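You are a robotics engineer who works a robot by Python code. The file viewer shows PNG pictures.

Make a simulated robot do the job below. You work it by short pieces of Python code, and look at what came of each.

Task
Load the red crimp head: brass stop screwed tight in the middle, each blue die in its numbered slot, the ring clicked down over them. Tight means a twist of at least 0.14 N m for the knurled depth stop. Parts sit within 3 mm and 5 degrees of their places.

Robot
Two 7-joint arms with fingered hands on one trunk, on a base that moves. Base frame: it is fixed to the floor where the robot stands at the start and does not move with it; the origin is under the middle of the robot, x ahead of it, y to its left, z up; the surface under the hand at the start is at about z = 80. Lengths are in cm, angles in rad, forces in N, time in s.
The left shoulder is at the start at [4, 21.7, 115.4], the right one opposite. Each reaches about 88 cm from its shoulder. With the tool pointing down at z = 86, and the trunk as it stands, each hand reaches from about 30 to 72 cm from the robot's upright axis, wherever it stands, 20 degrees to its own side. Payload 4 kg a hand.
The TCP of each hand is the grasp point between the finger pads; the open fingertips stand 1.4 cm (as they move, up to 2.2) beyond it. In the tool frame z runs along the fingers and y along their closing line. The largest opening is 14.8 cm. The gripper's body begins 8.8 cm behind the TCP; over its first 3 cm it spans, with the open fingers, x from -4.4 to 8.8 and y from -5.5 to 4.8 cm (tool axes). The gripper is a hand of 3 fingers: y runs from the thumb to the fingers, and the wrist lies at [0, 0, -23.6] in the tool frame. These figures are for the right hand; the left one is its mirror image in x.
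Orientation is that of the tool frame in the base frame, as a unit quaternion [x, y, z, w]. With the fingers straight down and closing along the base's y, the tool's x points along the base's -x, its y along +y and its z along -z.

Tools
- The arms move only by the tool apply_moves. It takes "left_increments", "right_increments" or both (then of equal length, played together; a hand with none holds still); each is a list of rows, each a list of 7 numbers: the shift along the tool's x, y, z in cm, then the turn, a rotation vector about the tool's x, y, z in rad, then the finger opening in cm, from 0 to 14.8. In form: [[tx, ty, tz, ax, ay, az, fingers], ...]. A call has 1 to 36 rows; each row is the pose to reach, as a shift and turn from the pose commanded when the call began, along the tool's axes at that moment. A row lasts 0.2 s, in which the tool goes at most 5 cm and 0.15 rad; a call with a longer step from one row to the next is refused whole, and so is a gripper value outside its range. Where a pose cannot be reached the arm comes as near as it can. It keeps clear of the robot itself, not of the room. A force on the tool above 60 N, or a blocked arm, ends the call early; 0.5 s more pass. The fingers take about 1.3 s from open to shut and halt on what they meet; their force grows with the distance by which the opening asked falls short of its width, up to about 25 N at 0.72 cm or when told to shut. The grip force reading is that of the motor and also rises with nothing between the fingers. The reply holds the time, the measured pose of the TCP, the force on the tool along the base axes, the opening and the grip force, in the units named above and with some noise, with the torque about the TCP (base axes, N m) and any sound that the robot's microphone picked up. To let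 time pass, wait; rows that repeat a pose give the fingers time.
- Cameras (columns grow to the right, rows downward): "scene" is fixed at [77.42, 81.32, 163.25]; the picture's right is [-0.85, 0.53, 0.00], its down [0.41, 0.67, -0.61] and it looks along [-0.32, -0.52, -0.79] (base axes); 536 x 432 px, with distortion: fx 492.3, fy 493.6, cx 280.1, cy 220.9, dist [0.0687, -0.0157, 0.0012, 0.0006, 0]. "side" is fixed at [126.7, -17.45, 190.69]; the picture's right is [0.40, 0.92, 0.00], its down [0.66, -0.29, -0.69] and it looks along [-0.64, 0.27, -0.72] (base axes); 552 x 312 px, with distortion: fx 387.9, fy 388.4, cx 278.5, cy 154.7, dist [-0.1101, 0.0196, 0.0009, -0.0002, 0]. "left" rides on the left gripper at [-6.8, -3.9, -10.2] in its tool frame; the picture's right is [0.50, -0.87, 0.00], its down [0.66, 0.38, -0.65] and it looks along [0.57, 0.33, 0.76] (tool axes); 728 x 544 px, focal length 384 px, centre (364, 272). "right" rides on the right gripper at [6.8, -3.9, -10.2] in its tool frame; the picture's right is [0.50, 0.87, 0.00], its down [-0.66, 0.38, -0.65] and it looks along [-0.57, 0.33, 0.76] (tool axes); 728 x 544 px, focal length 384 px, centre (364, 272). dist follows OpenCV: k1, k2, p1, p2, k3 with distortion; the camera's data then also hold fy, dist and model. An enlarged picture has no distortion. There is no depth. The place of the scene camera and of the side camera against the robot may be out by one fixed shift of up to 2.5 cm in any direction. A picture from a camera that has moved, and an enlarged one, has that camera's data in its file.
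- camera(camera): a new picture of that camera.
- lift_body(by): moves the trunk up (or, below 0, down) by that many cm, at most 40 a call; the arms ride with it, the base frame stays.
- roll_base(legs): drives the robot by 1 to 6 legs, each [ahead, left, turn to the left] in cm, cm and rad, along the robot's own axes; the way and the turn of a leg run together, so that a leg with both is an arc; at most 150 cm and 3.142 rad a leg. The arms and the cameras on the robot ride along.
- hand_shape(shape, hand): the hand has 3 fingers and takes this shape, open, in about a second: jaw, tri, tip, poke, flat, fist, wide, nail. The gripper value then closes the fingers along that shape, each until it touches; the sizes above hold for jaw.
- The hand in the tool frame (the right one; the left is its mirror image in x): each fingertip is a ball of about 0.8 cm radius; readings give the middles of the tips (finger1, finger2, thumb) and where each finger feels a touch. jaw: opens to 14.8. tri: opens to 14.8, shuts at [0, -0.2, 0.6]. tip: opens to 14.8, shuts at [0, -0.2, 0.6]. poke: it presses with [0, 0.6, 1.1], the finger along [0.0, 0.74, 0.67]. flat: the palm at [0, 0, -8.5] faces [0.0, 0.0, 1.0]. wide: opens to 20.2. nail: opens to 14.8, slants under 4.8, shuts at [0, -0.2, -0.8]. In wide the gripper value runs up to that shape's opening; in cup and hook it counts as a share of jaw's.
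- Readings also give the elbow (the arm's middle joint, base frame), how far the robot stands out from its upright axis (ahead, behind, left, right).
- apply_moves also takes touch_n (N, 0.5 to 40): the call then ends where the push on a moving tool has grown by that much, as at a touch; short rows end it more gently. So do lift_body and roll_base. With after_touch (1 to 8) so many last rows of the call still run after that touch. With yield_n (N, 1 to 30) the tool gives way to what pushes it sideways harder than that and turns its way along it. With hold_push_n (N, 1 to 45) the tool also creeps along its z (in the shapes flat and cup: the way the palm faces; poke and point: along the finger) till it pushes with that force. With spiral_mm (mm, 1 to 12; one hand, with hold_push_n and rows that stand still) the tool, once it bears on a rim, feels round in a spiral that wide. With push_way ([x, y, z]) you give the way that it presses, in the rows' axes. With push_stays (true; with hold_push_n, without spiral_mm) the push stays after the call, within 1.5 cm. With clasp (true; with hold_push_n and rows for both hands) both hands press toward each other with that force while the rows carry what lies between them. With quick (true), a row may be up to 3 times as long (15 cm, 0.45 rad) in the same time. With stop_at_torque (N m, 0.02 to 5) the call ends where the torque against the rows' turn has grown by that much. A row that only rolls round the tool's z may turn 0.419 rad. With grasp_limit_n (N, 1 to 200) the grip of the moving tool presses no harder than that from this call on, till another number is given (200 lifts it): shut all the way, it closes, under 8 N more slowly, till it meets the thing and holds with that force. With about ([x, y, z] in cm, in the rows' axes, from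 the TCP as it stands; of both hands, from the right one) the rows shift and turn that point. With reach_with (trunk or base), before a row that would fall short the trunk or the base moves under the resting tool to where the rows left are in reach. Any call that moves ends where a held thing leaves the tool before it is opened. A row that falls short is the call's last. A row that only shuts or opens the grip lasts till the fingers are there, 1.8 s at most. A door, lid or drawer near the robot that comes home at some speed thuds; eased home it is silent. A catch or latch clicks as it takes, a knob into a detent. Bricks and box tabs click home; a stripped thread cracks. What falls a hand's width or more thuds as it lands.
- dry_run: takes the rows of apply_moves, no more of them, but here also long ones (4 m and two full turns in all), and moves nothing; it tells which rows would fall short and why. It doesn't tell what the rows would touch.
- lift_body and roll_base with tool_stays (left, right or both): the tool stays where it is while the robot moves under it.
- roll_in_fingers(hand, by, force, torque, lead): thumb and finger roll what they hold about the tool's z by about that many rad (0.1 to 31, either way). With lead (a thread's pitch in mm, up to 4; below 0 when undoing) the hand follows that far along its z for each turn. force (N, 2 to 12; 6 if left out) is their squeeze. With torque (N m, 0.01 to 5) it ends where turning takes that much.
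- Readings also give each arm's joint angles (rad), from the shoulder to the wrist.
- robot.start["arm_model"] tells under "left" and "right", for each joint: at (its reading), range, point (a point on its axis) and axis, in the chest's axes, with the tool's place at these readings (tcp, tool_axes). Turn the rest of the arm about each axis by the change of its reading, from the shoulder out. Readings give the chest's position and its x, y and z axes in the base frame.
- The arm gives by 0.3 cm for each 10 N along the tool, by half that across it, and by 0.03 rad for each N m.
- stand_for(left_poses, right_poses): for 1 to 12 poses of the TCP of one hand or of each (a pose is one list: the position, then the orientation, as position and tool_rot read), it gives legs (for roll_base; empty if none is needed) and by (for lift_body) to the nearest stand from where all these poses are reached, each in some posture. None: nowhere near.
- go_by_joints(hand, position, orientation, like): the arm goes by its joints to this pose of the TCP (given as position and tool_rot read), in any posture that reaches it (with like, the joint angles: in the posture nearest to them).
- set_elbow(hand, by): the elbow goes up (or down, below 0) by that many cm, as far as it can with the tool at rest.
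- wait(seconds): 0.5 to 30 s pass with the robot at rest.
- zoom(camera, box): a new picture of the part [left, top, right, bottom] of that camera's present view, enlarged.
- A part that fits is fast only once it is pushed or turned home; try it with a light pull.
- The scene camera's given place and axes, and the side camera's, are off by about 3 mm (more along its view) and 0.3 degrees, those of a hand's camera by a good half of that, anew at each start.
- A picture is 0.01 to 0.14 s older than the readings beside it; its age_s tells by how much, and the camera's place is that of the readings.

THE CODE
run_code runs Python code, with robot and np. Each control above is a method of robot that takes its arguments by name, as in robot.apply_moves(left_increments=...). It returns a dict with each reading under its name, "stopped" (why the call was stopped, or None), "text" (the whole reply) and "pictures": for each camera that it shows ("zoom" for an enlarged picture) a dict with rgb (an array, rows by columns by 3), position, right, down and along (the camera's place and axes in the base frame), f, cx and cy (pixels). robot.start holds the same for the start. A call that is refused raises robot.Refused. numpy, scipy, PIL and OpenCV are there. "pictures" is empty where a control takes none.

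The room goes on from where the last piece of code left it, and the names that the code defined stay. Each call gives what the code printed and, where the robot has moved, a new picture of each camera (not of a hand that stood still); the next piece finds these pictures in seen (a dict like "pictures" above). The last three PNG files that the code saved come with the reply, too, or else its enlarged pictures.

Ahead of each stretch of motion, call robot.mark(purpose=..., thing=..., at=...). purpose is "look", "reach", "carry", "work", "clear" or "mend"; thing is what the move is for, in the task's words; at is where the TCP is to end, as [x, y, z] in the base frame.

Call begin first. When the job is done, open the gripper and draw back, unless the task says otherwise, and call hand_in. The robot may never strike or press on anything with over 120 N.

Request:
begin()

```text
The code runs in /workdir/runs/start0.
clock: 0.0
left_position: [36.29, 49.59, 109.85]
left_tool_rot: [0.0, 1.0, 0.0, -0.002]
left_contact_force: [-0.7, -0.5, -0.7]
left_torque: [0.02, -0.02, -0.02]
left_width: 14.81
left_gripper_force: 0.0
left_shape: jaw
left_fingertips: [[-7.12, 4.1, 0.61], [7.08, 4.07, 0.56], [0.03, -8.16, 0.62]]
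left_joint angles: [1.874, -0.056, 1.311, 1.766, 0.431, 2.213, 2.142]
left_elbow: [38.59, 22.55, 127.04]
right_position: [44.96, 5.27, 110.36]
right_tool_rot: [0.002, 1.0, -0.001, -0.001]
right_contact_force: [-0.1, -0.4, 0.6]
right_torque: [-0.01, -0.03, -0.03]
right_width: 14.79
right_gripper_force: 0.0
right_shape: jaw
right_fingertips: [[7.11, 4.09, 0.58], [-7.19, 4.1, 0.64], [0.01, -8.2, 0.62]]
right_joint angles: [1.965, 0.082, -1.511, 1.475, -1.897, 2.089, 2.292]
right_elbow: [37.86, -21.51, 129.76]
trunk travel left (down, up): [-32.5, 18.1]
robot x, y, heading: [-0.05, 0.1, 0.001]
stands out: [53.2, 27.6, 55.7, 28.2]
chest position: [0.51, 0.11, 115.4]
chest axes: [[1.0, 0.0, -0.0047], [0.0, 1.0, -0.0012], [0.0047, 0.0012, 1.0]]
at 0 s; pictures: scene, right, left, side
```

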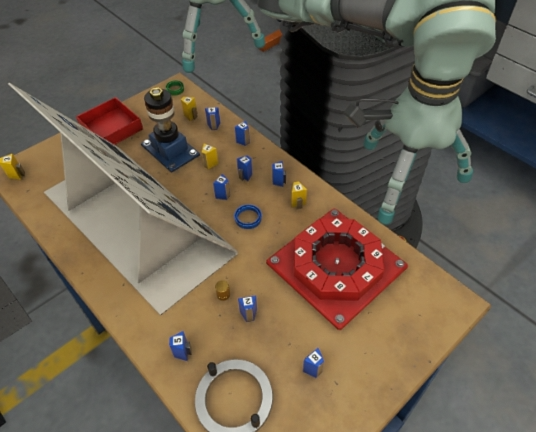

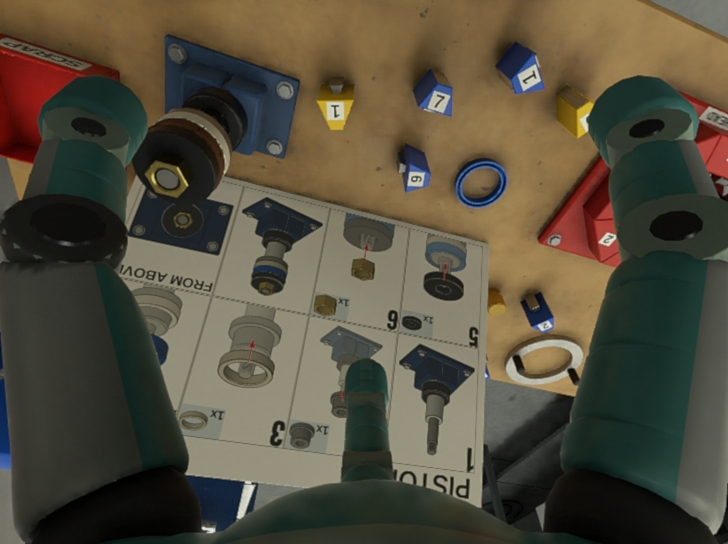

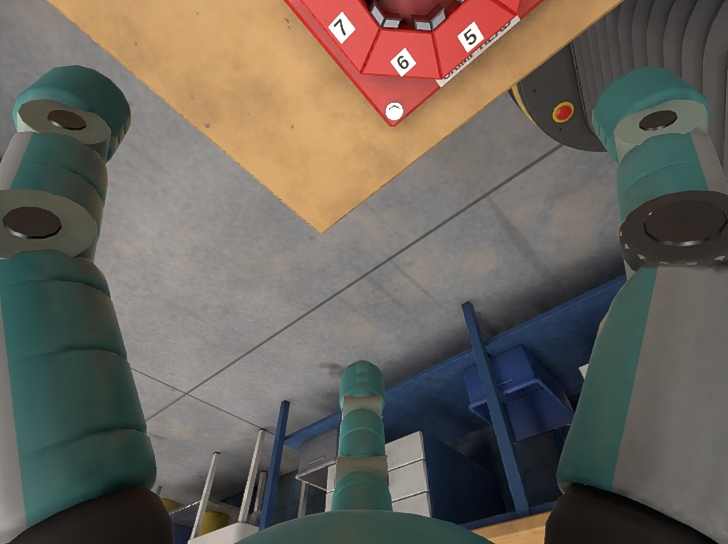

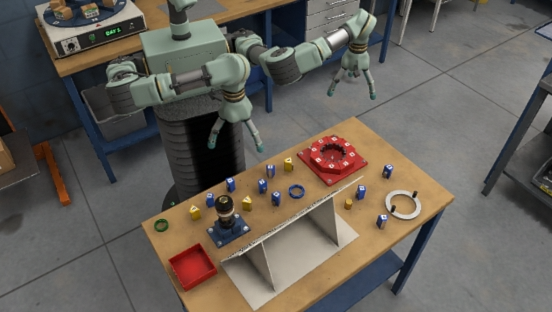

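```python
from PIL import Image
import cv2, json
def save(p,name):
    Image.fromarray(np.asarray(p['rgb']).astype(np.uint8)).save(name)
print(robot.start.keys())
print(robot.start['text'][:200])
for k,p in robot.start['pictures'].items():
    print(k,{a:(b if a!='rgb' else b.shape) for a,b in p.items()})
print(robot.start['arm_model'])
Z={}
for n,box in {'head':[262,200,412,330],'dies':[160,80,320,225],'front':[155,270,335,432]}.items():
    r=robot.zoom(camera='scene',box=box)
    Z[n]=r['pictures']['zoom']
    print({a:(b if a!='rgb' else b.shape) for a,b in Z[n].items()})
    save(Z[n],n+'.png')
```

```text
dict_keys(['stopped', 'text', 'clock', 'left_position', 'left_tool_rot', 'left_contact_force', 'left_torque', 'left_width', 'left_gripper_force', 'left_shape', 'left_fingertips', 'left_joint angles', 'left_elbow', 'right_position', 'right_tool_rot', 'right_contact_force', 'right_torque', 'right_width', 'right_gripper_force', 'right_shape', 'right_fingertips', 'right_joint angles', 'right_elbow', 'trunk travel left (down, up)', 'robot x, y, heading', 'stands out', 'chest position', 'chest axes', 'pictures', 'arm_model'])
clock: 0.0
left_position: [36.29, 49.59, 109.85]
left_tool_rot: [0.0, 1.0, 0.0, -0.002]
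left_contact_force: [-0.7, -0.5, -0.7]
left_torque: [0.02, -0.02, -0.02]
left_width: 14.81
left_gripper_force: 0
scene {'position': array([ 77.42,  81.32, 163.25]), 'right': array([-0.851 ,  0.5251,  0.    ]), 'down': array([ 0.4142,  0.6712, -0.6147]), 'along': array([-0.3228, -0.5232, -0.7887]), 'f': 492.3, 'cx': 280.1, 'cy': 220.9, 'fy': 493.6, 'dist': array([ 0.0687, -0.0157,  0.0012,  0.0006,  0.    ]), 'model': 'radial', 'age_s': 0.09, 'rgb': (432, 536, 3)}
right {'position': array([ 38.39,   1.31, 120.57]), 'right': array([-0.4973,  0.8676,  0.002 ]), 'down': array([0.6575, 0.3754, 0.6532]), 'along': array([ 0.566 ,  0.3261, -0.7572]), 'f': 384.2, 'cx': 364.0, 'cy': 272.0, 'age_s': 0.082, 'rgb': (544, 728, 3)}
left {'position': array([ 42.98,  45.8 , 120.13]), 'right': array([-0.4988, -0.8667,  0.0011]), 'down': array([-0.655 ,  0.3778,  0.6544]), 'along': array([-0.5676,  0.3257, -0.7562]), 'f': 384.2, 'cx': 364.0, 'cy': 272.0, 'age_s': 0.1, 'rgb': (544, 728, 3)}
side {'position': array([126.7 , -17.45, 190.69]), 'right': array([0.396 , 0.9183, 0.    ]), 'down': array([ 0.6612, -0.2851, -0.6939]), 'along': array([-0.6372,  0.2748, -0.7201]), 'f': 387.9, 'cx': 278.5, 'cy': 154.7, 'fy': 388.4, 'dist': array([-0.1101,  0.0196,  0.0009, -0.0002,  0.    ]), 'model': 'radial', 'age_s': 0.081, 'rgb': (312, 552, 3)}
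{'left': {'at': [1.87466, -0.05637, 1.31074, 1.76627, 0.43092, 2.2136, 2.14169], 'range': [[-1.15192, 2.96706], [-0.40143, 2.56563], [-2.56563, 2.56563], [0.03491, 2.51327], [-2.86234, 2.86234], [-2.86234, 2.86234], [-3.00197, 3.00197]], 'point': [[3.46, 14.5, 0.12], [3.46, 21.51, 0.13], [13.88, 20.89, 3.45], [38.12, 22.34, 11.99], [39.04, 31.25, 14.81], [35.06, 49.33, 18.56], [35.11, 49.33, 13.06]], 'axis': [[0.0, -1.0, -0.0012], [-0.3038, -0.0012, 0.9527], [-0.9512, 0.0567, -0.3032], [-0.3074, -0.2579, 0.916], [0.2106, -0.9571, -0.1989], [-0.4722, -0.7293, 0.4951], [-0.0085, -0.0014, 1.0]], 'slides': [False, False, False, False, False, False, False], 'tcp': [35.26, 49.36, -5.01], 'tool_axes': [[-1.0, 0.0, -0.0085], [0.0, 1.0, 0.0014], [0.0085, 0.0014, -1.0]]}, 'right': {'at': [1.96542, 0.08186, -1.51093, 1.4755, -1.8977, 2.08846, 2.29179], 'range': [[-1.15192, 2.96706], [-0.40143, 2.56563], [-2.56563, 2.56563], [0.03491, 2.51327], [-2.86234, 2.86234], [-2.86234, 2.86234], [-3.00197, 3.00197]], 'point': [[3.46, -14.78, 0.08], [3.46, -21.8, 0.07], [13.52, -22.7, 4.32], [37.15, -21.81, 14.48], [41.12, -13.61, 16.73], [43.75, 4.95, 19.08], [43.79, 4.96, 13.58]], 'axis': [[0.0, -1.0, -0.0012], [0.3887, 0.0011, -0.9214], [0.9183, -0.0823, 0.3873], [-0.3925, -0.0608, 0.9177], [0.1392, 0.9824, 0.1246], [-0.5668, 0.6531, -0.5022], [0.0068, 0.0029, -1.0]], 'slides': [False, False, False, False, False, False, False], 'tcp': [43.91, 5.01, -4.49], 'tool_axes': [[-1.0, 0.0022, -0.0068], [0.0021, 1.0, 0.0029], [0.0068, 0.0029, -1.0]]}}
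{'position': array([ 77.42,  81.32, 163.25]), 'right': array([-0.851 ,  0.5251,  0.    ]), 'down': array([ 0.4142,  0.6712, -0.6147]), 'along': array([-0.3228, -0.5232, -0.7887]), 'f': 1653.3, 'cx': 78.1, 'cy': 69.9, 'age_s': 0.09, 'rgb': (434, 536, 3)}
{'position': array([ 77.42,  81.32, 163.25]), 'right': array([-0.851 ,  0.5251,  0.    ]), 'down': array([ 0.4142,  0.6712, -0.6147]), 'along': array([-0.3228, -0.5232, -0.7887]), 'f': 1483.3, 'cx': 388.0, 'cy': 421.4, 'age_s': 0.09, 'rgb': (434, 536, 3)}
{'position': array([ 77.42,  81.32, 163.25]), 'right': array([-0.851 ,  0.5251,  0.    ]), 'down': array([ 0.4142,  0.6712, -0.6147]), 'along': array([-0.3228, -0.5232, -0.7887]), 'f': 1343.5, 'cx': 363.0, 'cy': -133.1, 'age_s': 0.09, 'rgb': (434, 536, 3)}
at 0 s; pictures: head.png, dies.png, front.png
```

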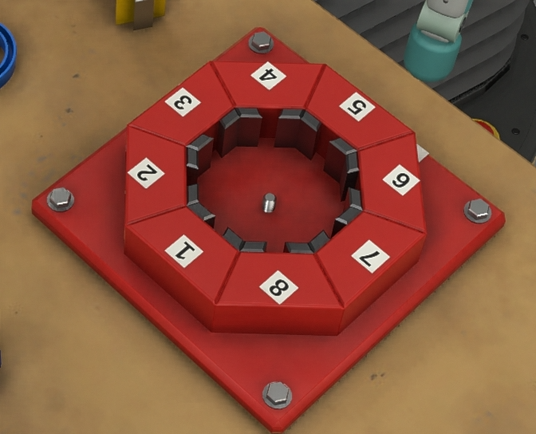

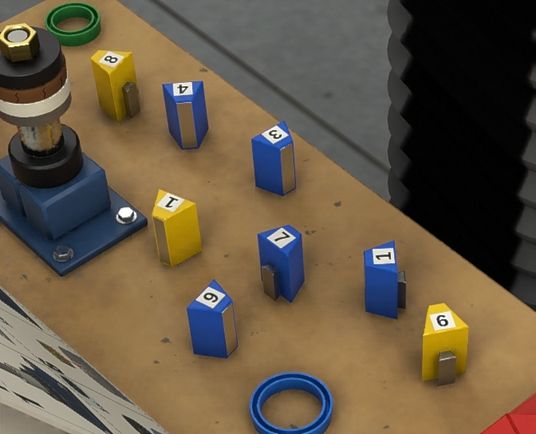

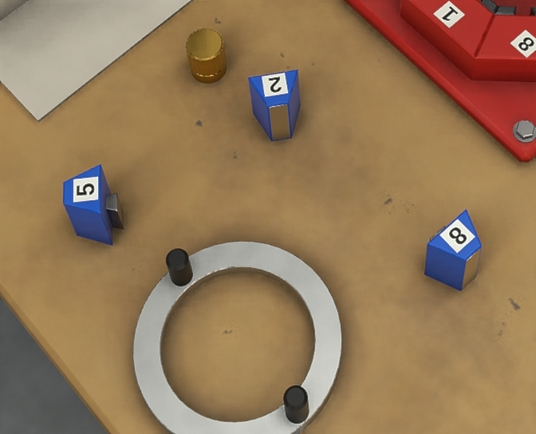

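```python
def zoom(cam,cx,cy,w,name=None):
    size={'scene':(536,432),'side':(552,312),'left':(728,544),'right':(728,544)}[cam]
    h=w*size[1]/size[0]
    r=robot.zoom(camera=cam,box=[cx-w/2,cy-h/2,cx+w/2,cy+h/2])
    p=r['pictures']['zoom']
    if name:
        Z[name]=p
        im=Image.fromarray(np.asarray(p['rgb']).astype(np.uint8))
        im=im.resize((im.width*2,im.height*2),Image.LANCZOS); im.save(name+'.png')
    return p
p=zoom('scene',338,255,90,'h1'); print({a:(b if a!='rgb' else b.shape) for a,b in p.items()})
p=zoom('side',332,157,92,'h2'); print({a:(b if a!='rgb' else b.shape) for a,b in p.items()})
p=zoom('left',420,80,240,'h3'); print({a:(b if a!='rgb' else b.shape) for a,b in p.items()})
```

```text
{'position': array([ 77.42,  81.32, 163.25]), 'right': array([-0.851 ,  0.5251,  0.    ]), 'down': array([ 0.4142,  0.6712, -0.6147]), 'along': array([-0.3228, -0.5232, -0.7887]), 'f': 2941.7, 'cx': -76.8, 'cy': 14.3, 'age_s': 0.09, 'rgb': (434, 536, 3)}
{'position': array([126.7 , -17.45, 190.69]), 'right': array([0.396 , 0.9183, 0.    ]), 'down': array([ 0.6612, -0.2851, -0.6939]), 'along': array([-0.6372,  0.2748, -0.7201]), 'f': 2307.3, 'cx': -44.5, 'cy': 143.6, 'age_s': 0.081, 'rgb': (315, 552, 3)}
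Traceback (most recent call last):
  File "code2", line 14, in <module>
    p=zoom('left',420,80,240,'h3'); print({a:(b if a!='rgb' else b.shape) for a,b in p.items()})
  File "code2", line 5, in zoom
    r=robot.zoom(camera=cam,box=[cx-w/2,cy-h/2,cx+w/2,cy+h/2])
Refused: -9.670329670329664 is not a number from 0 to 544
at 0 s; pictures: h1.png, h2.png
```

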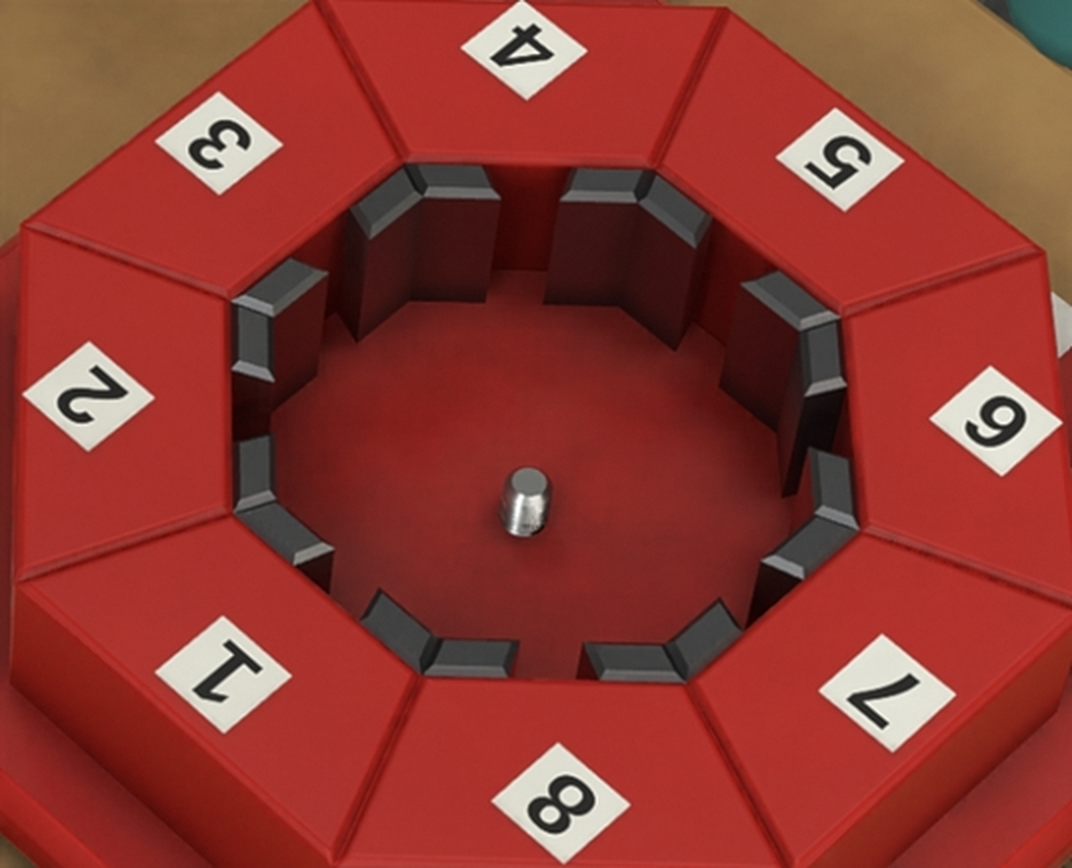

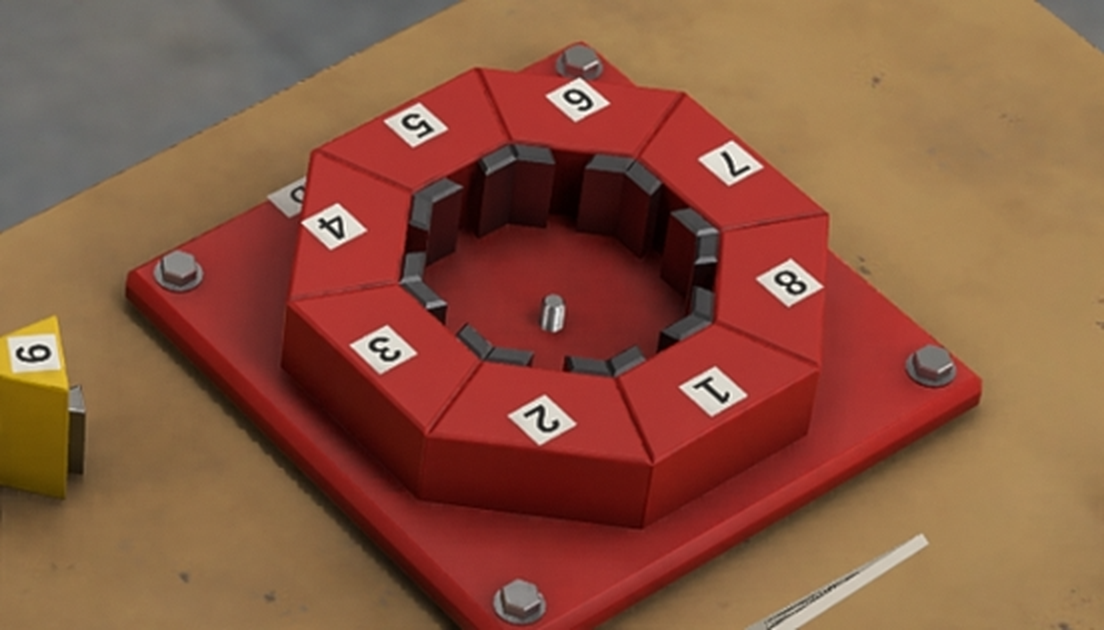

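```python
def zoom(cam,cx,cy,w,name=None,sc=2):
    size={'scene':(536,432),'side':(552,312),'left':(728,544),'right':(728,544)}[cam]
    h=w*size[1]/size[0]
    cx=min(max(cx,w/2),size[0]-w/2); cy=min(max(cy,h/2),size[1]-h/2)
    r=robot.zoom(camera=cam,box=[max(0,cx-w/2),max(0,cy-h/2),min(size[0],cx+w/2),min(size[1],cy+h/2)])
    p=r['pictures']['zoom']
    if name:
        Z[name]=p
        im=Image.fromarray(np.asarray(p['rgb']).astype(np.uint8))
        im=im.resize((int(im.width*sc),int(im.height*sc)),Image.LANCZOS); im.save(name+'.png')
    return p
p=zoom('scene',234,396,100,'r1')
p=zoom('side',396,206,92,'r2')
p=zoom('scene',235,300,90,'s1')
```

```text
at 0 s; pictures: r1.png, r2.png, s1.png
```

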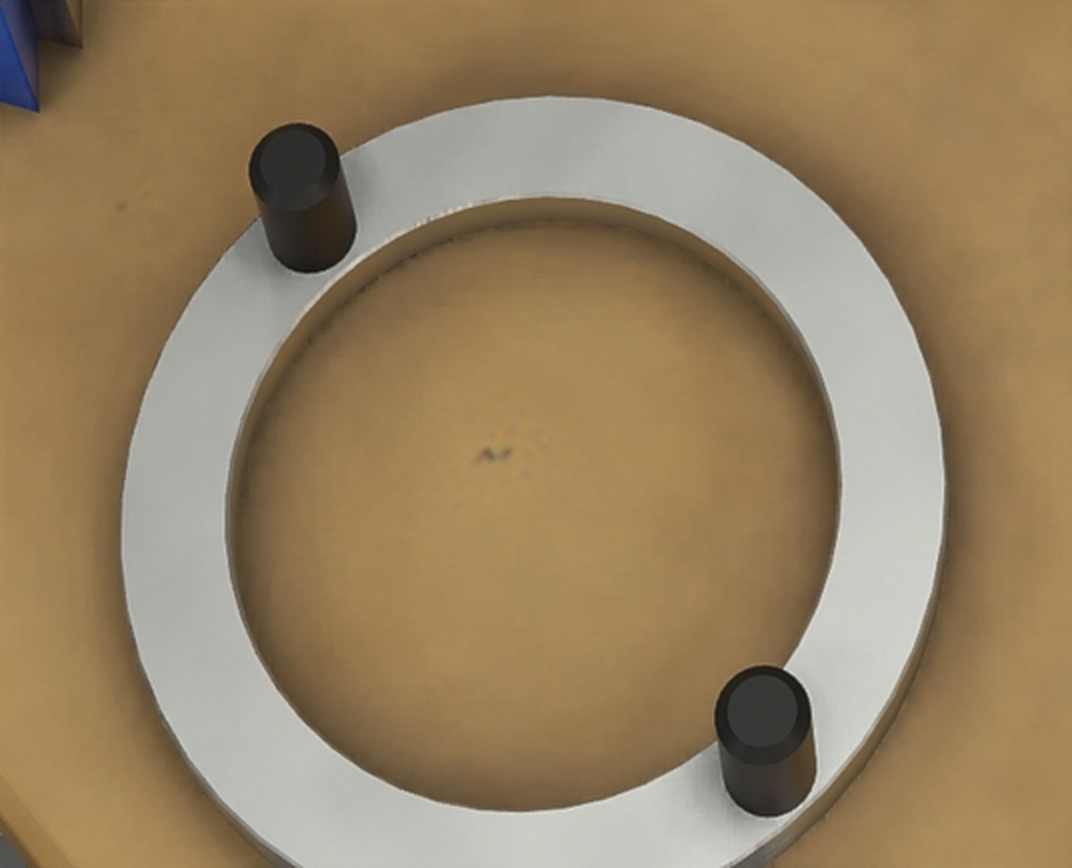

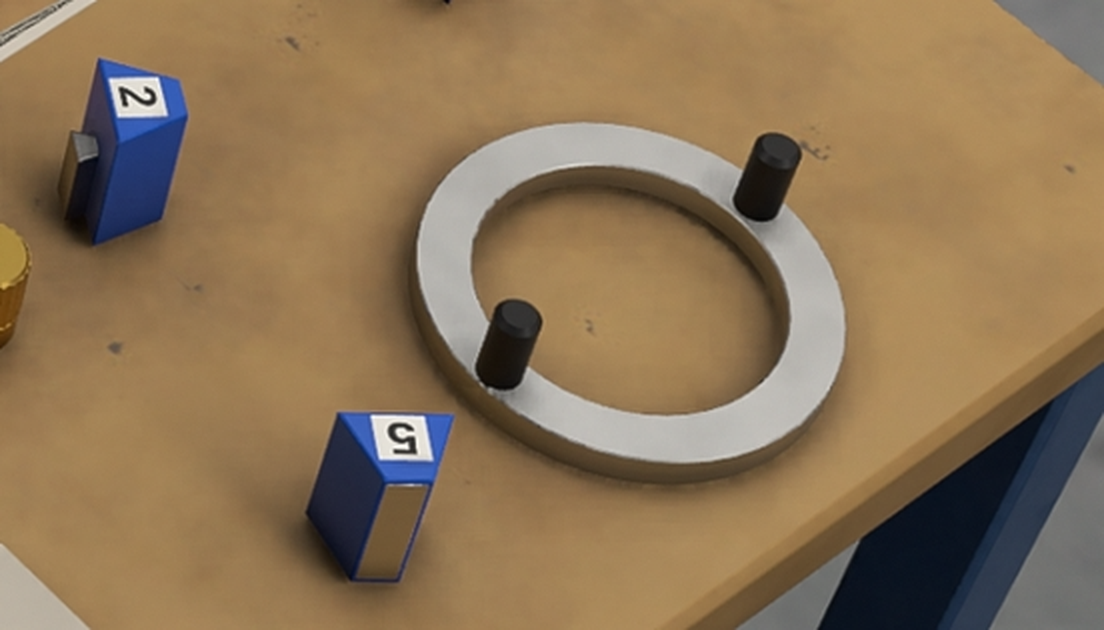

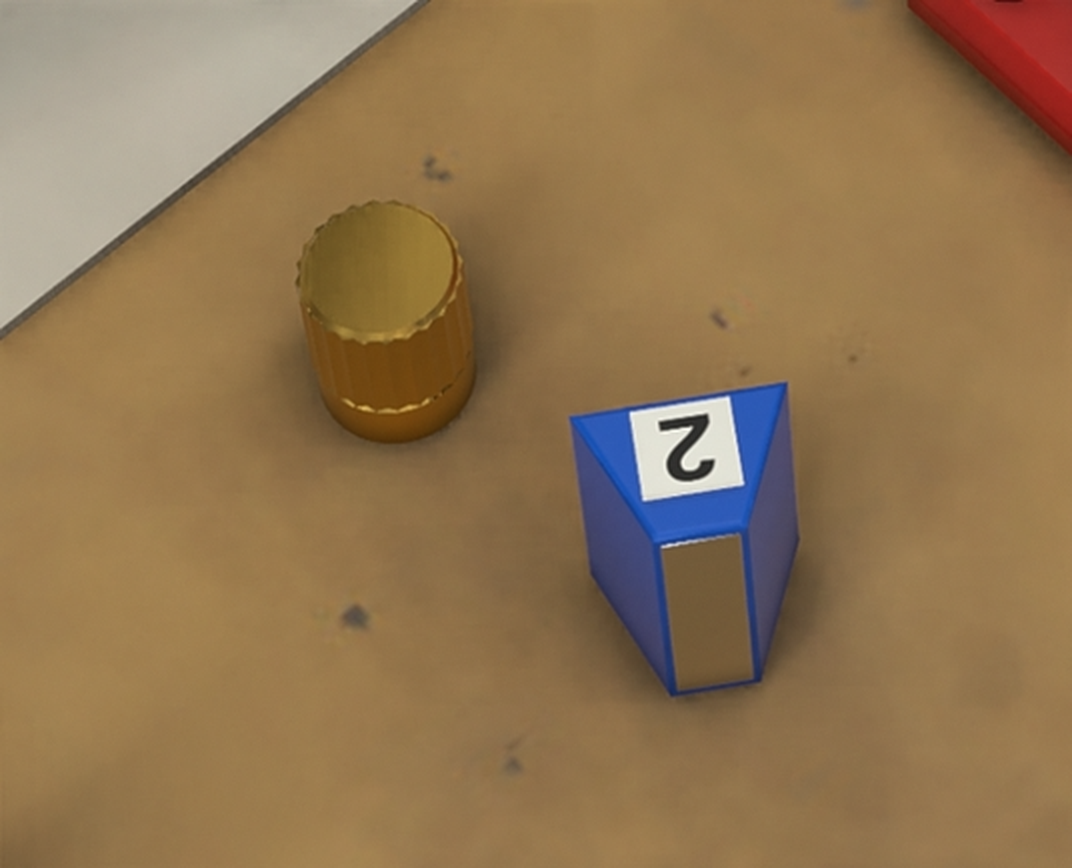

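```python
p=zoom('scene',262,180,100,'d1')
p=zoom('scene',215,130,100,'d2')
p=zoom('side',262,186,92,'d3')
```

```text
at 0 s; pictures: d1.png, d2.png, d3.png
```

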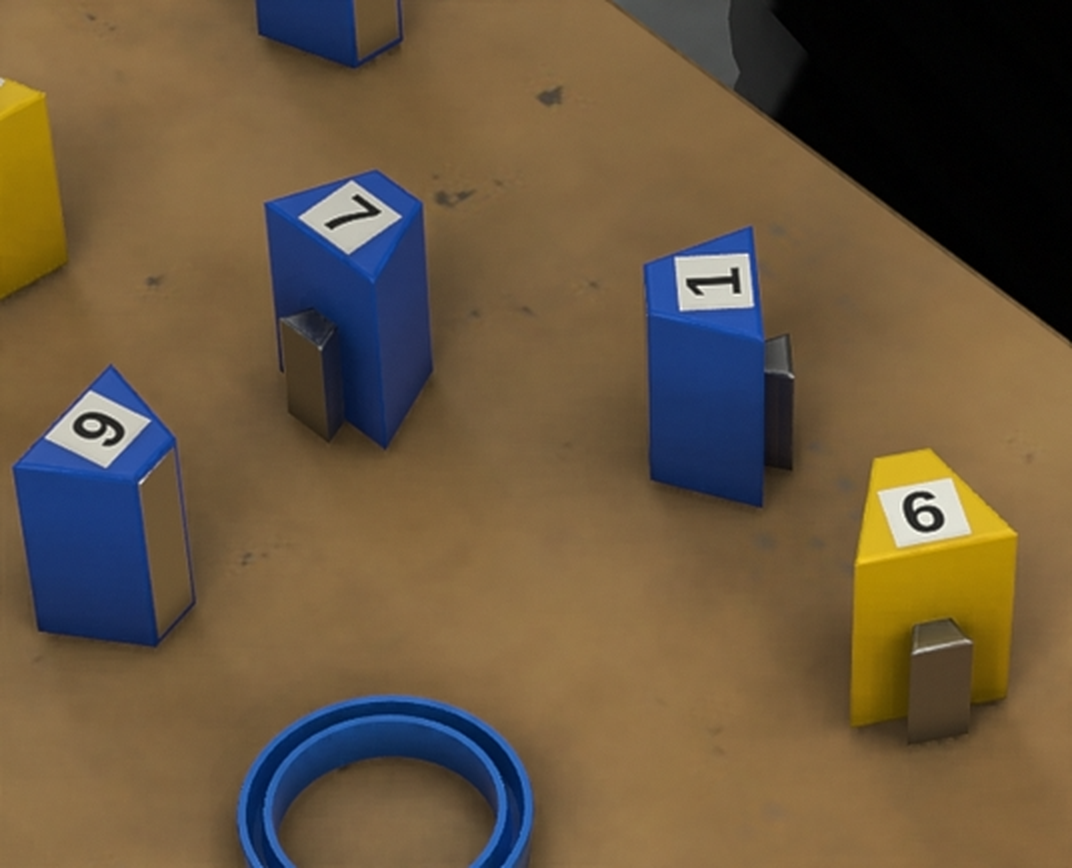

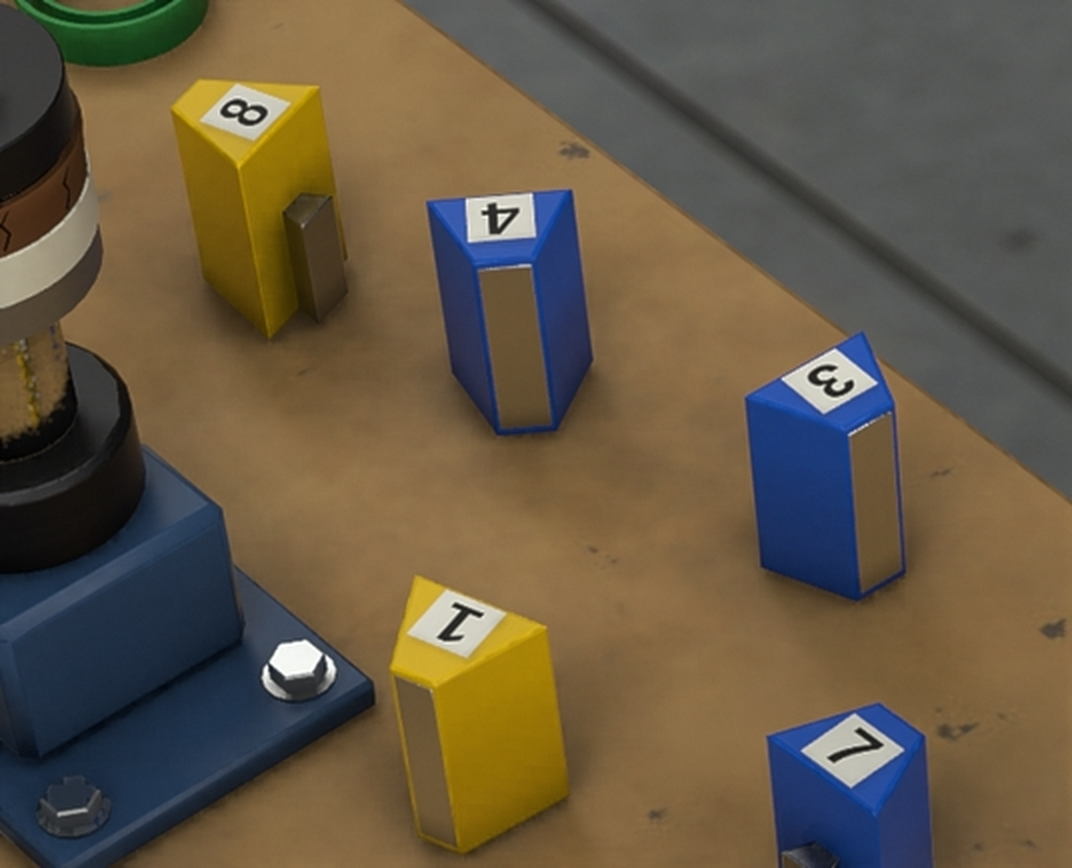

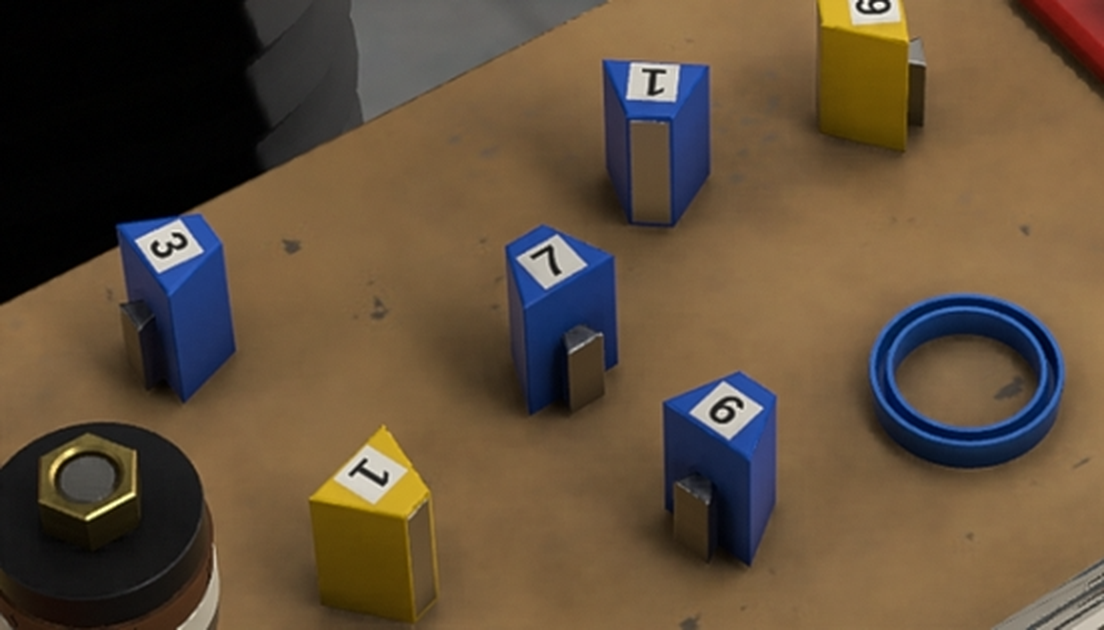

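```python
p=zoom('side',215,198,92,'d4')
p=zoom('side',368,186,92,'d5')
p=zoom('right',470,110,240,'d6',1.5)
```

```text
at 0 s; pictures: d4.png, d5.png, d6.png
```

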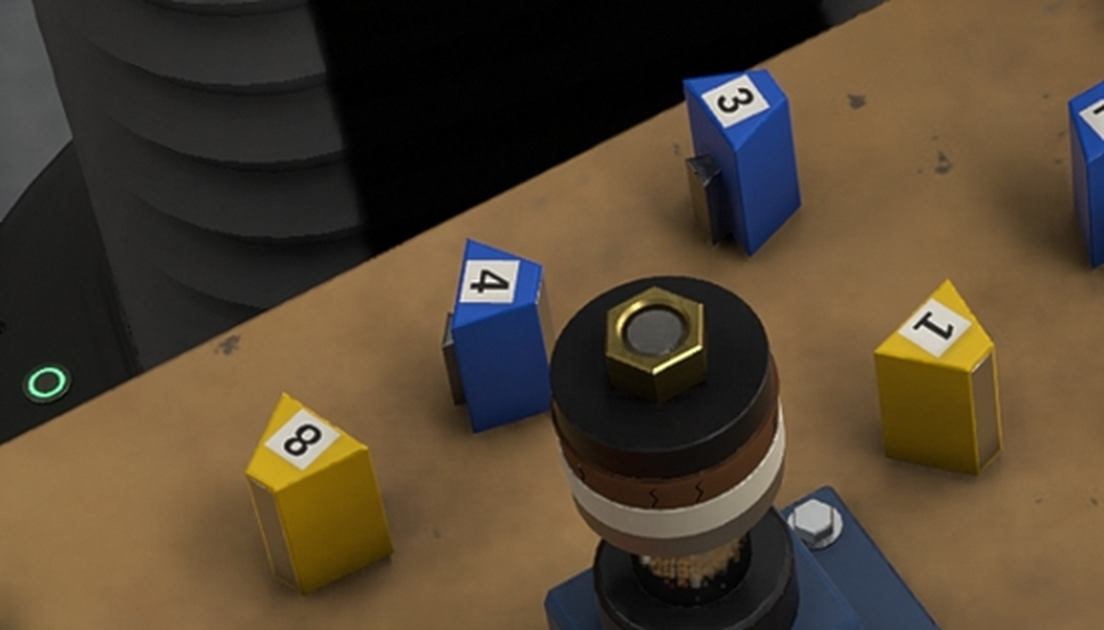

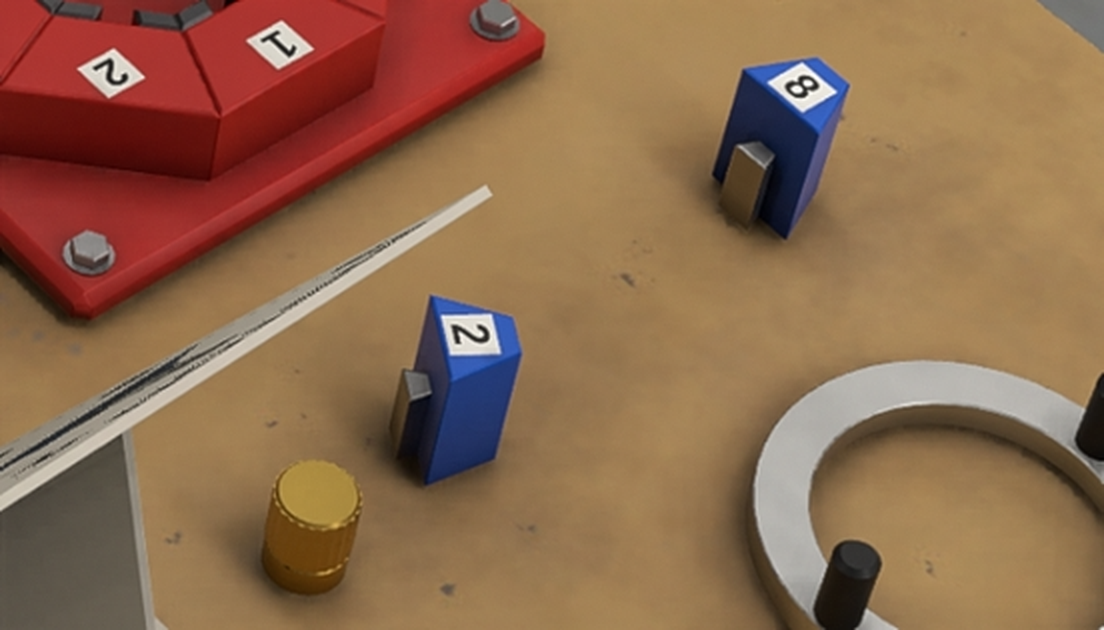

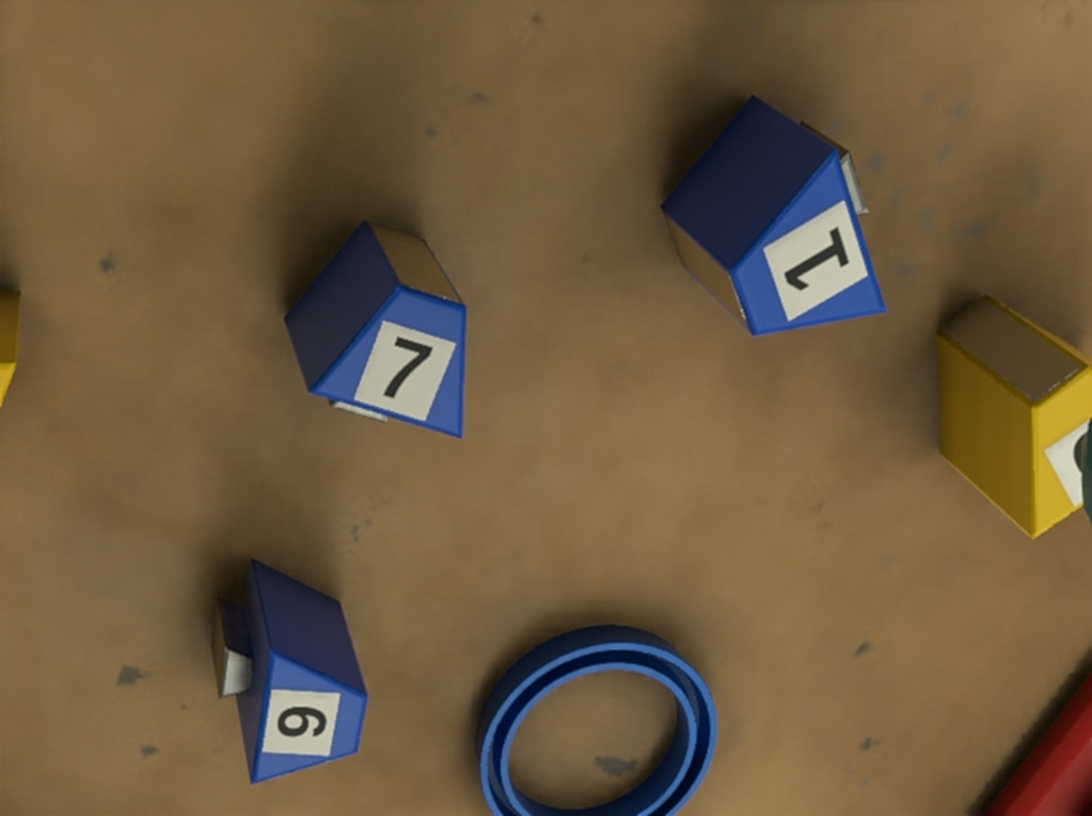

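```python
p=zoom('scene',182,346,90,'e5')
p=zoom('scene',320,345,100,'e8')
p=zoom('left',405,75,220,'l1',1.5)
```

```text
at 0 s; pictures: e5.png, e8.png, l1.png
```

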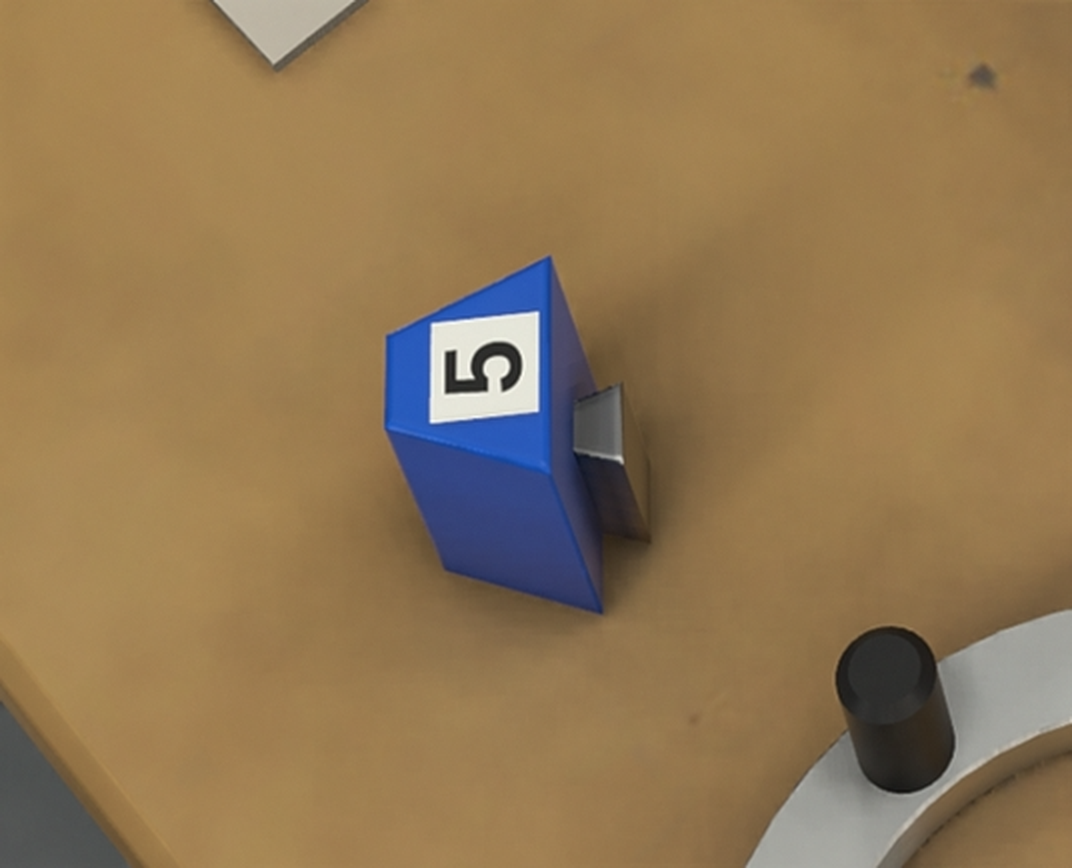

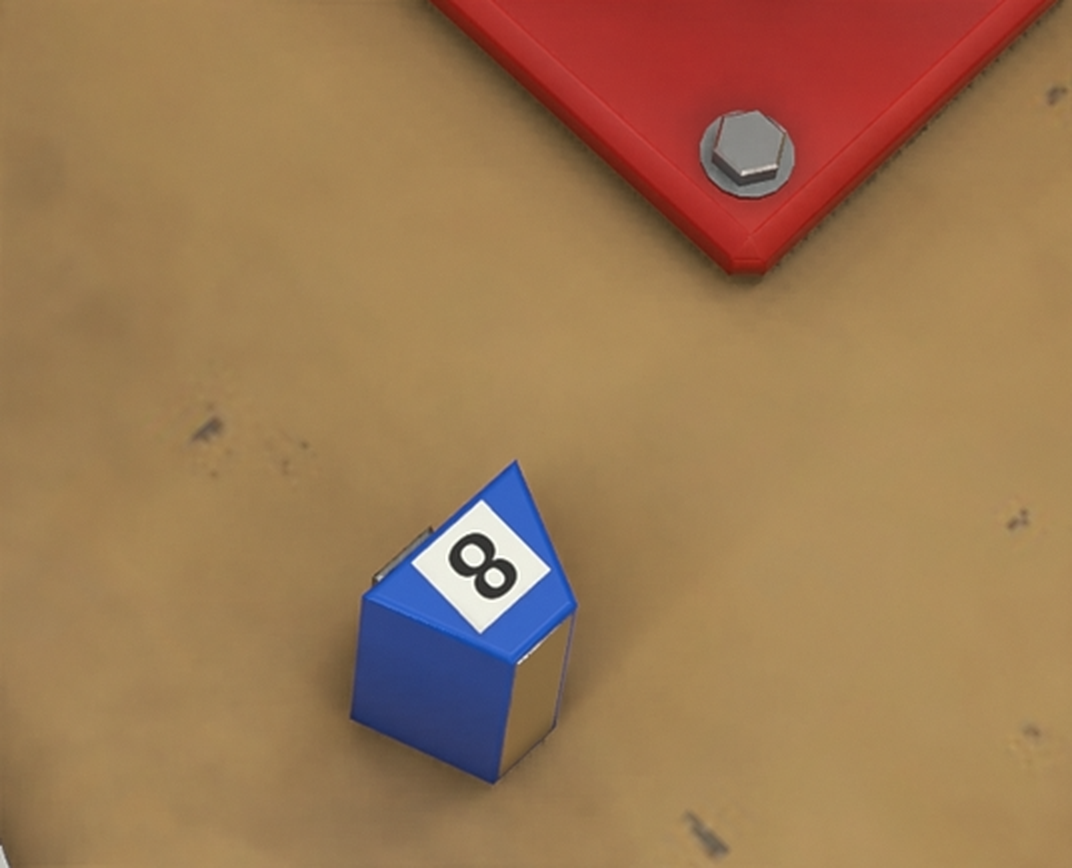

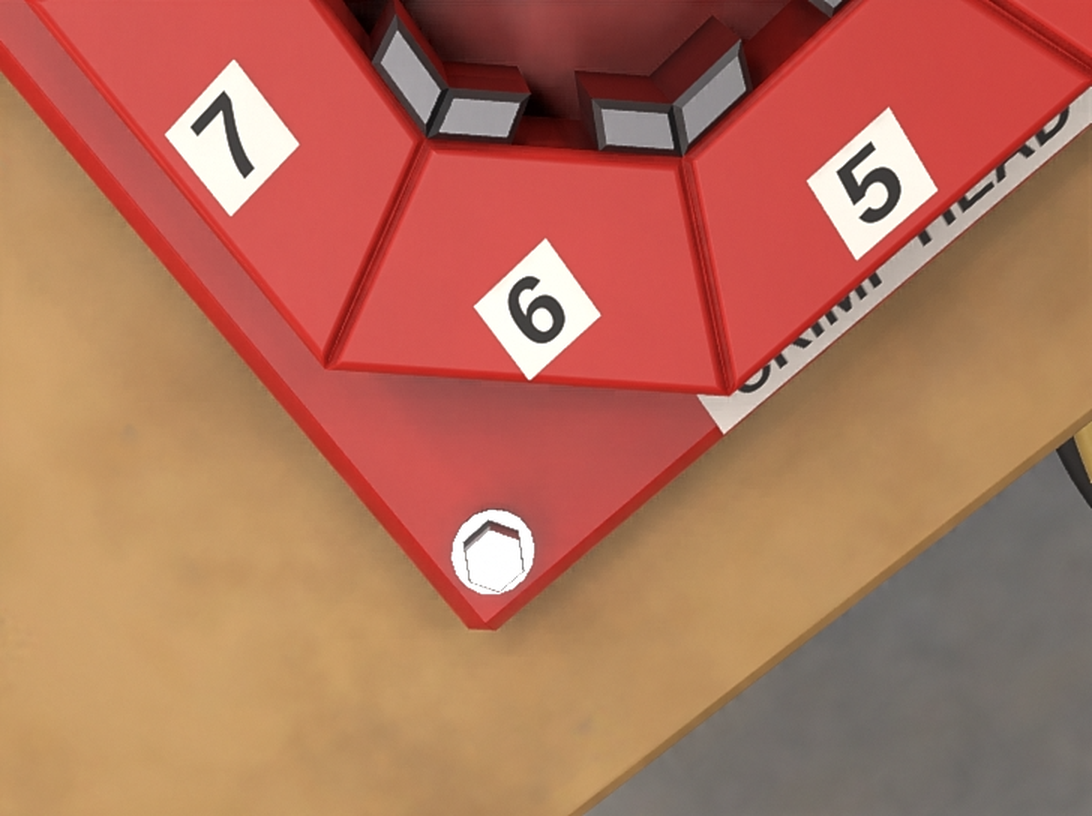

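```python
p=zoom('right',535,320,180,'rr1',1.5)
p=zoom('right',585,200,180,'rr2',1.5)
p=zoom('scene',338,262,150,'h0',2)
```

```text
at 0 s; pictures: rr1.png, rr2.png, h0.png
```

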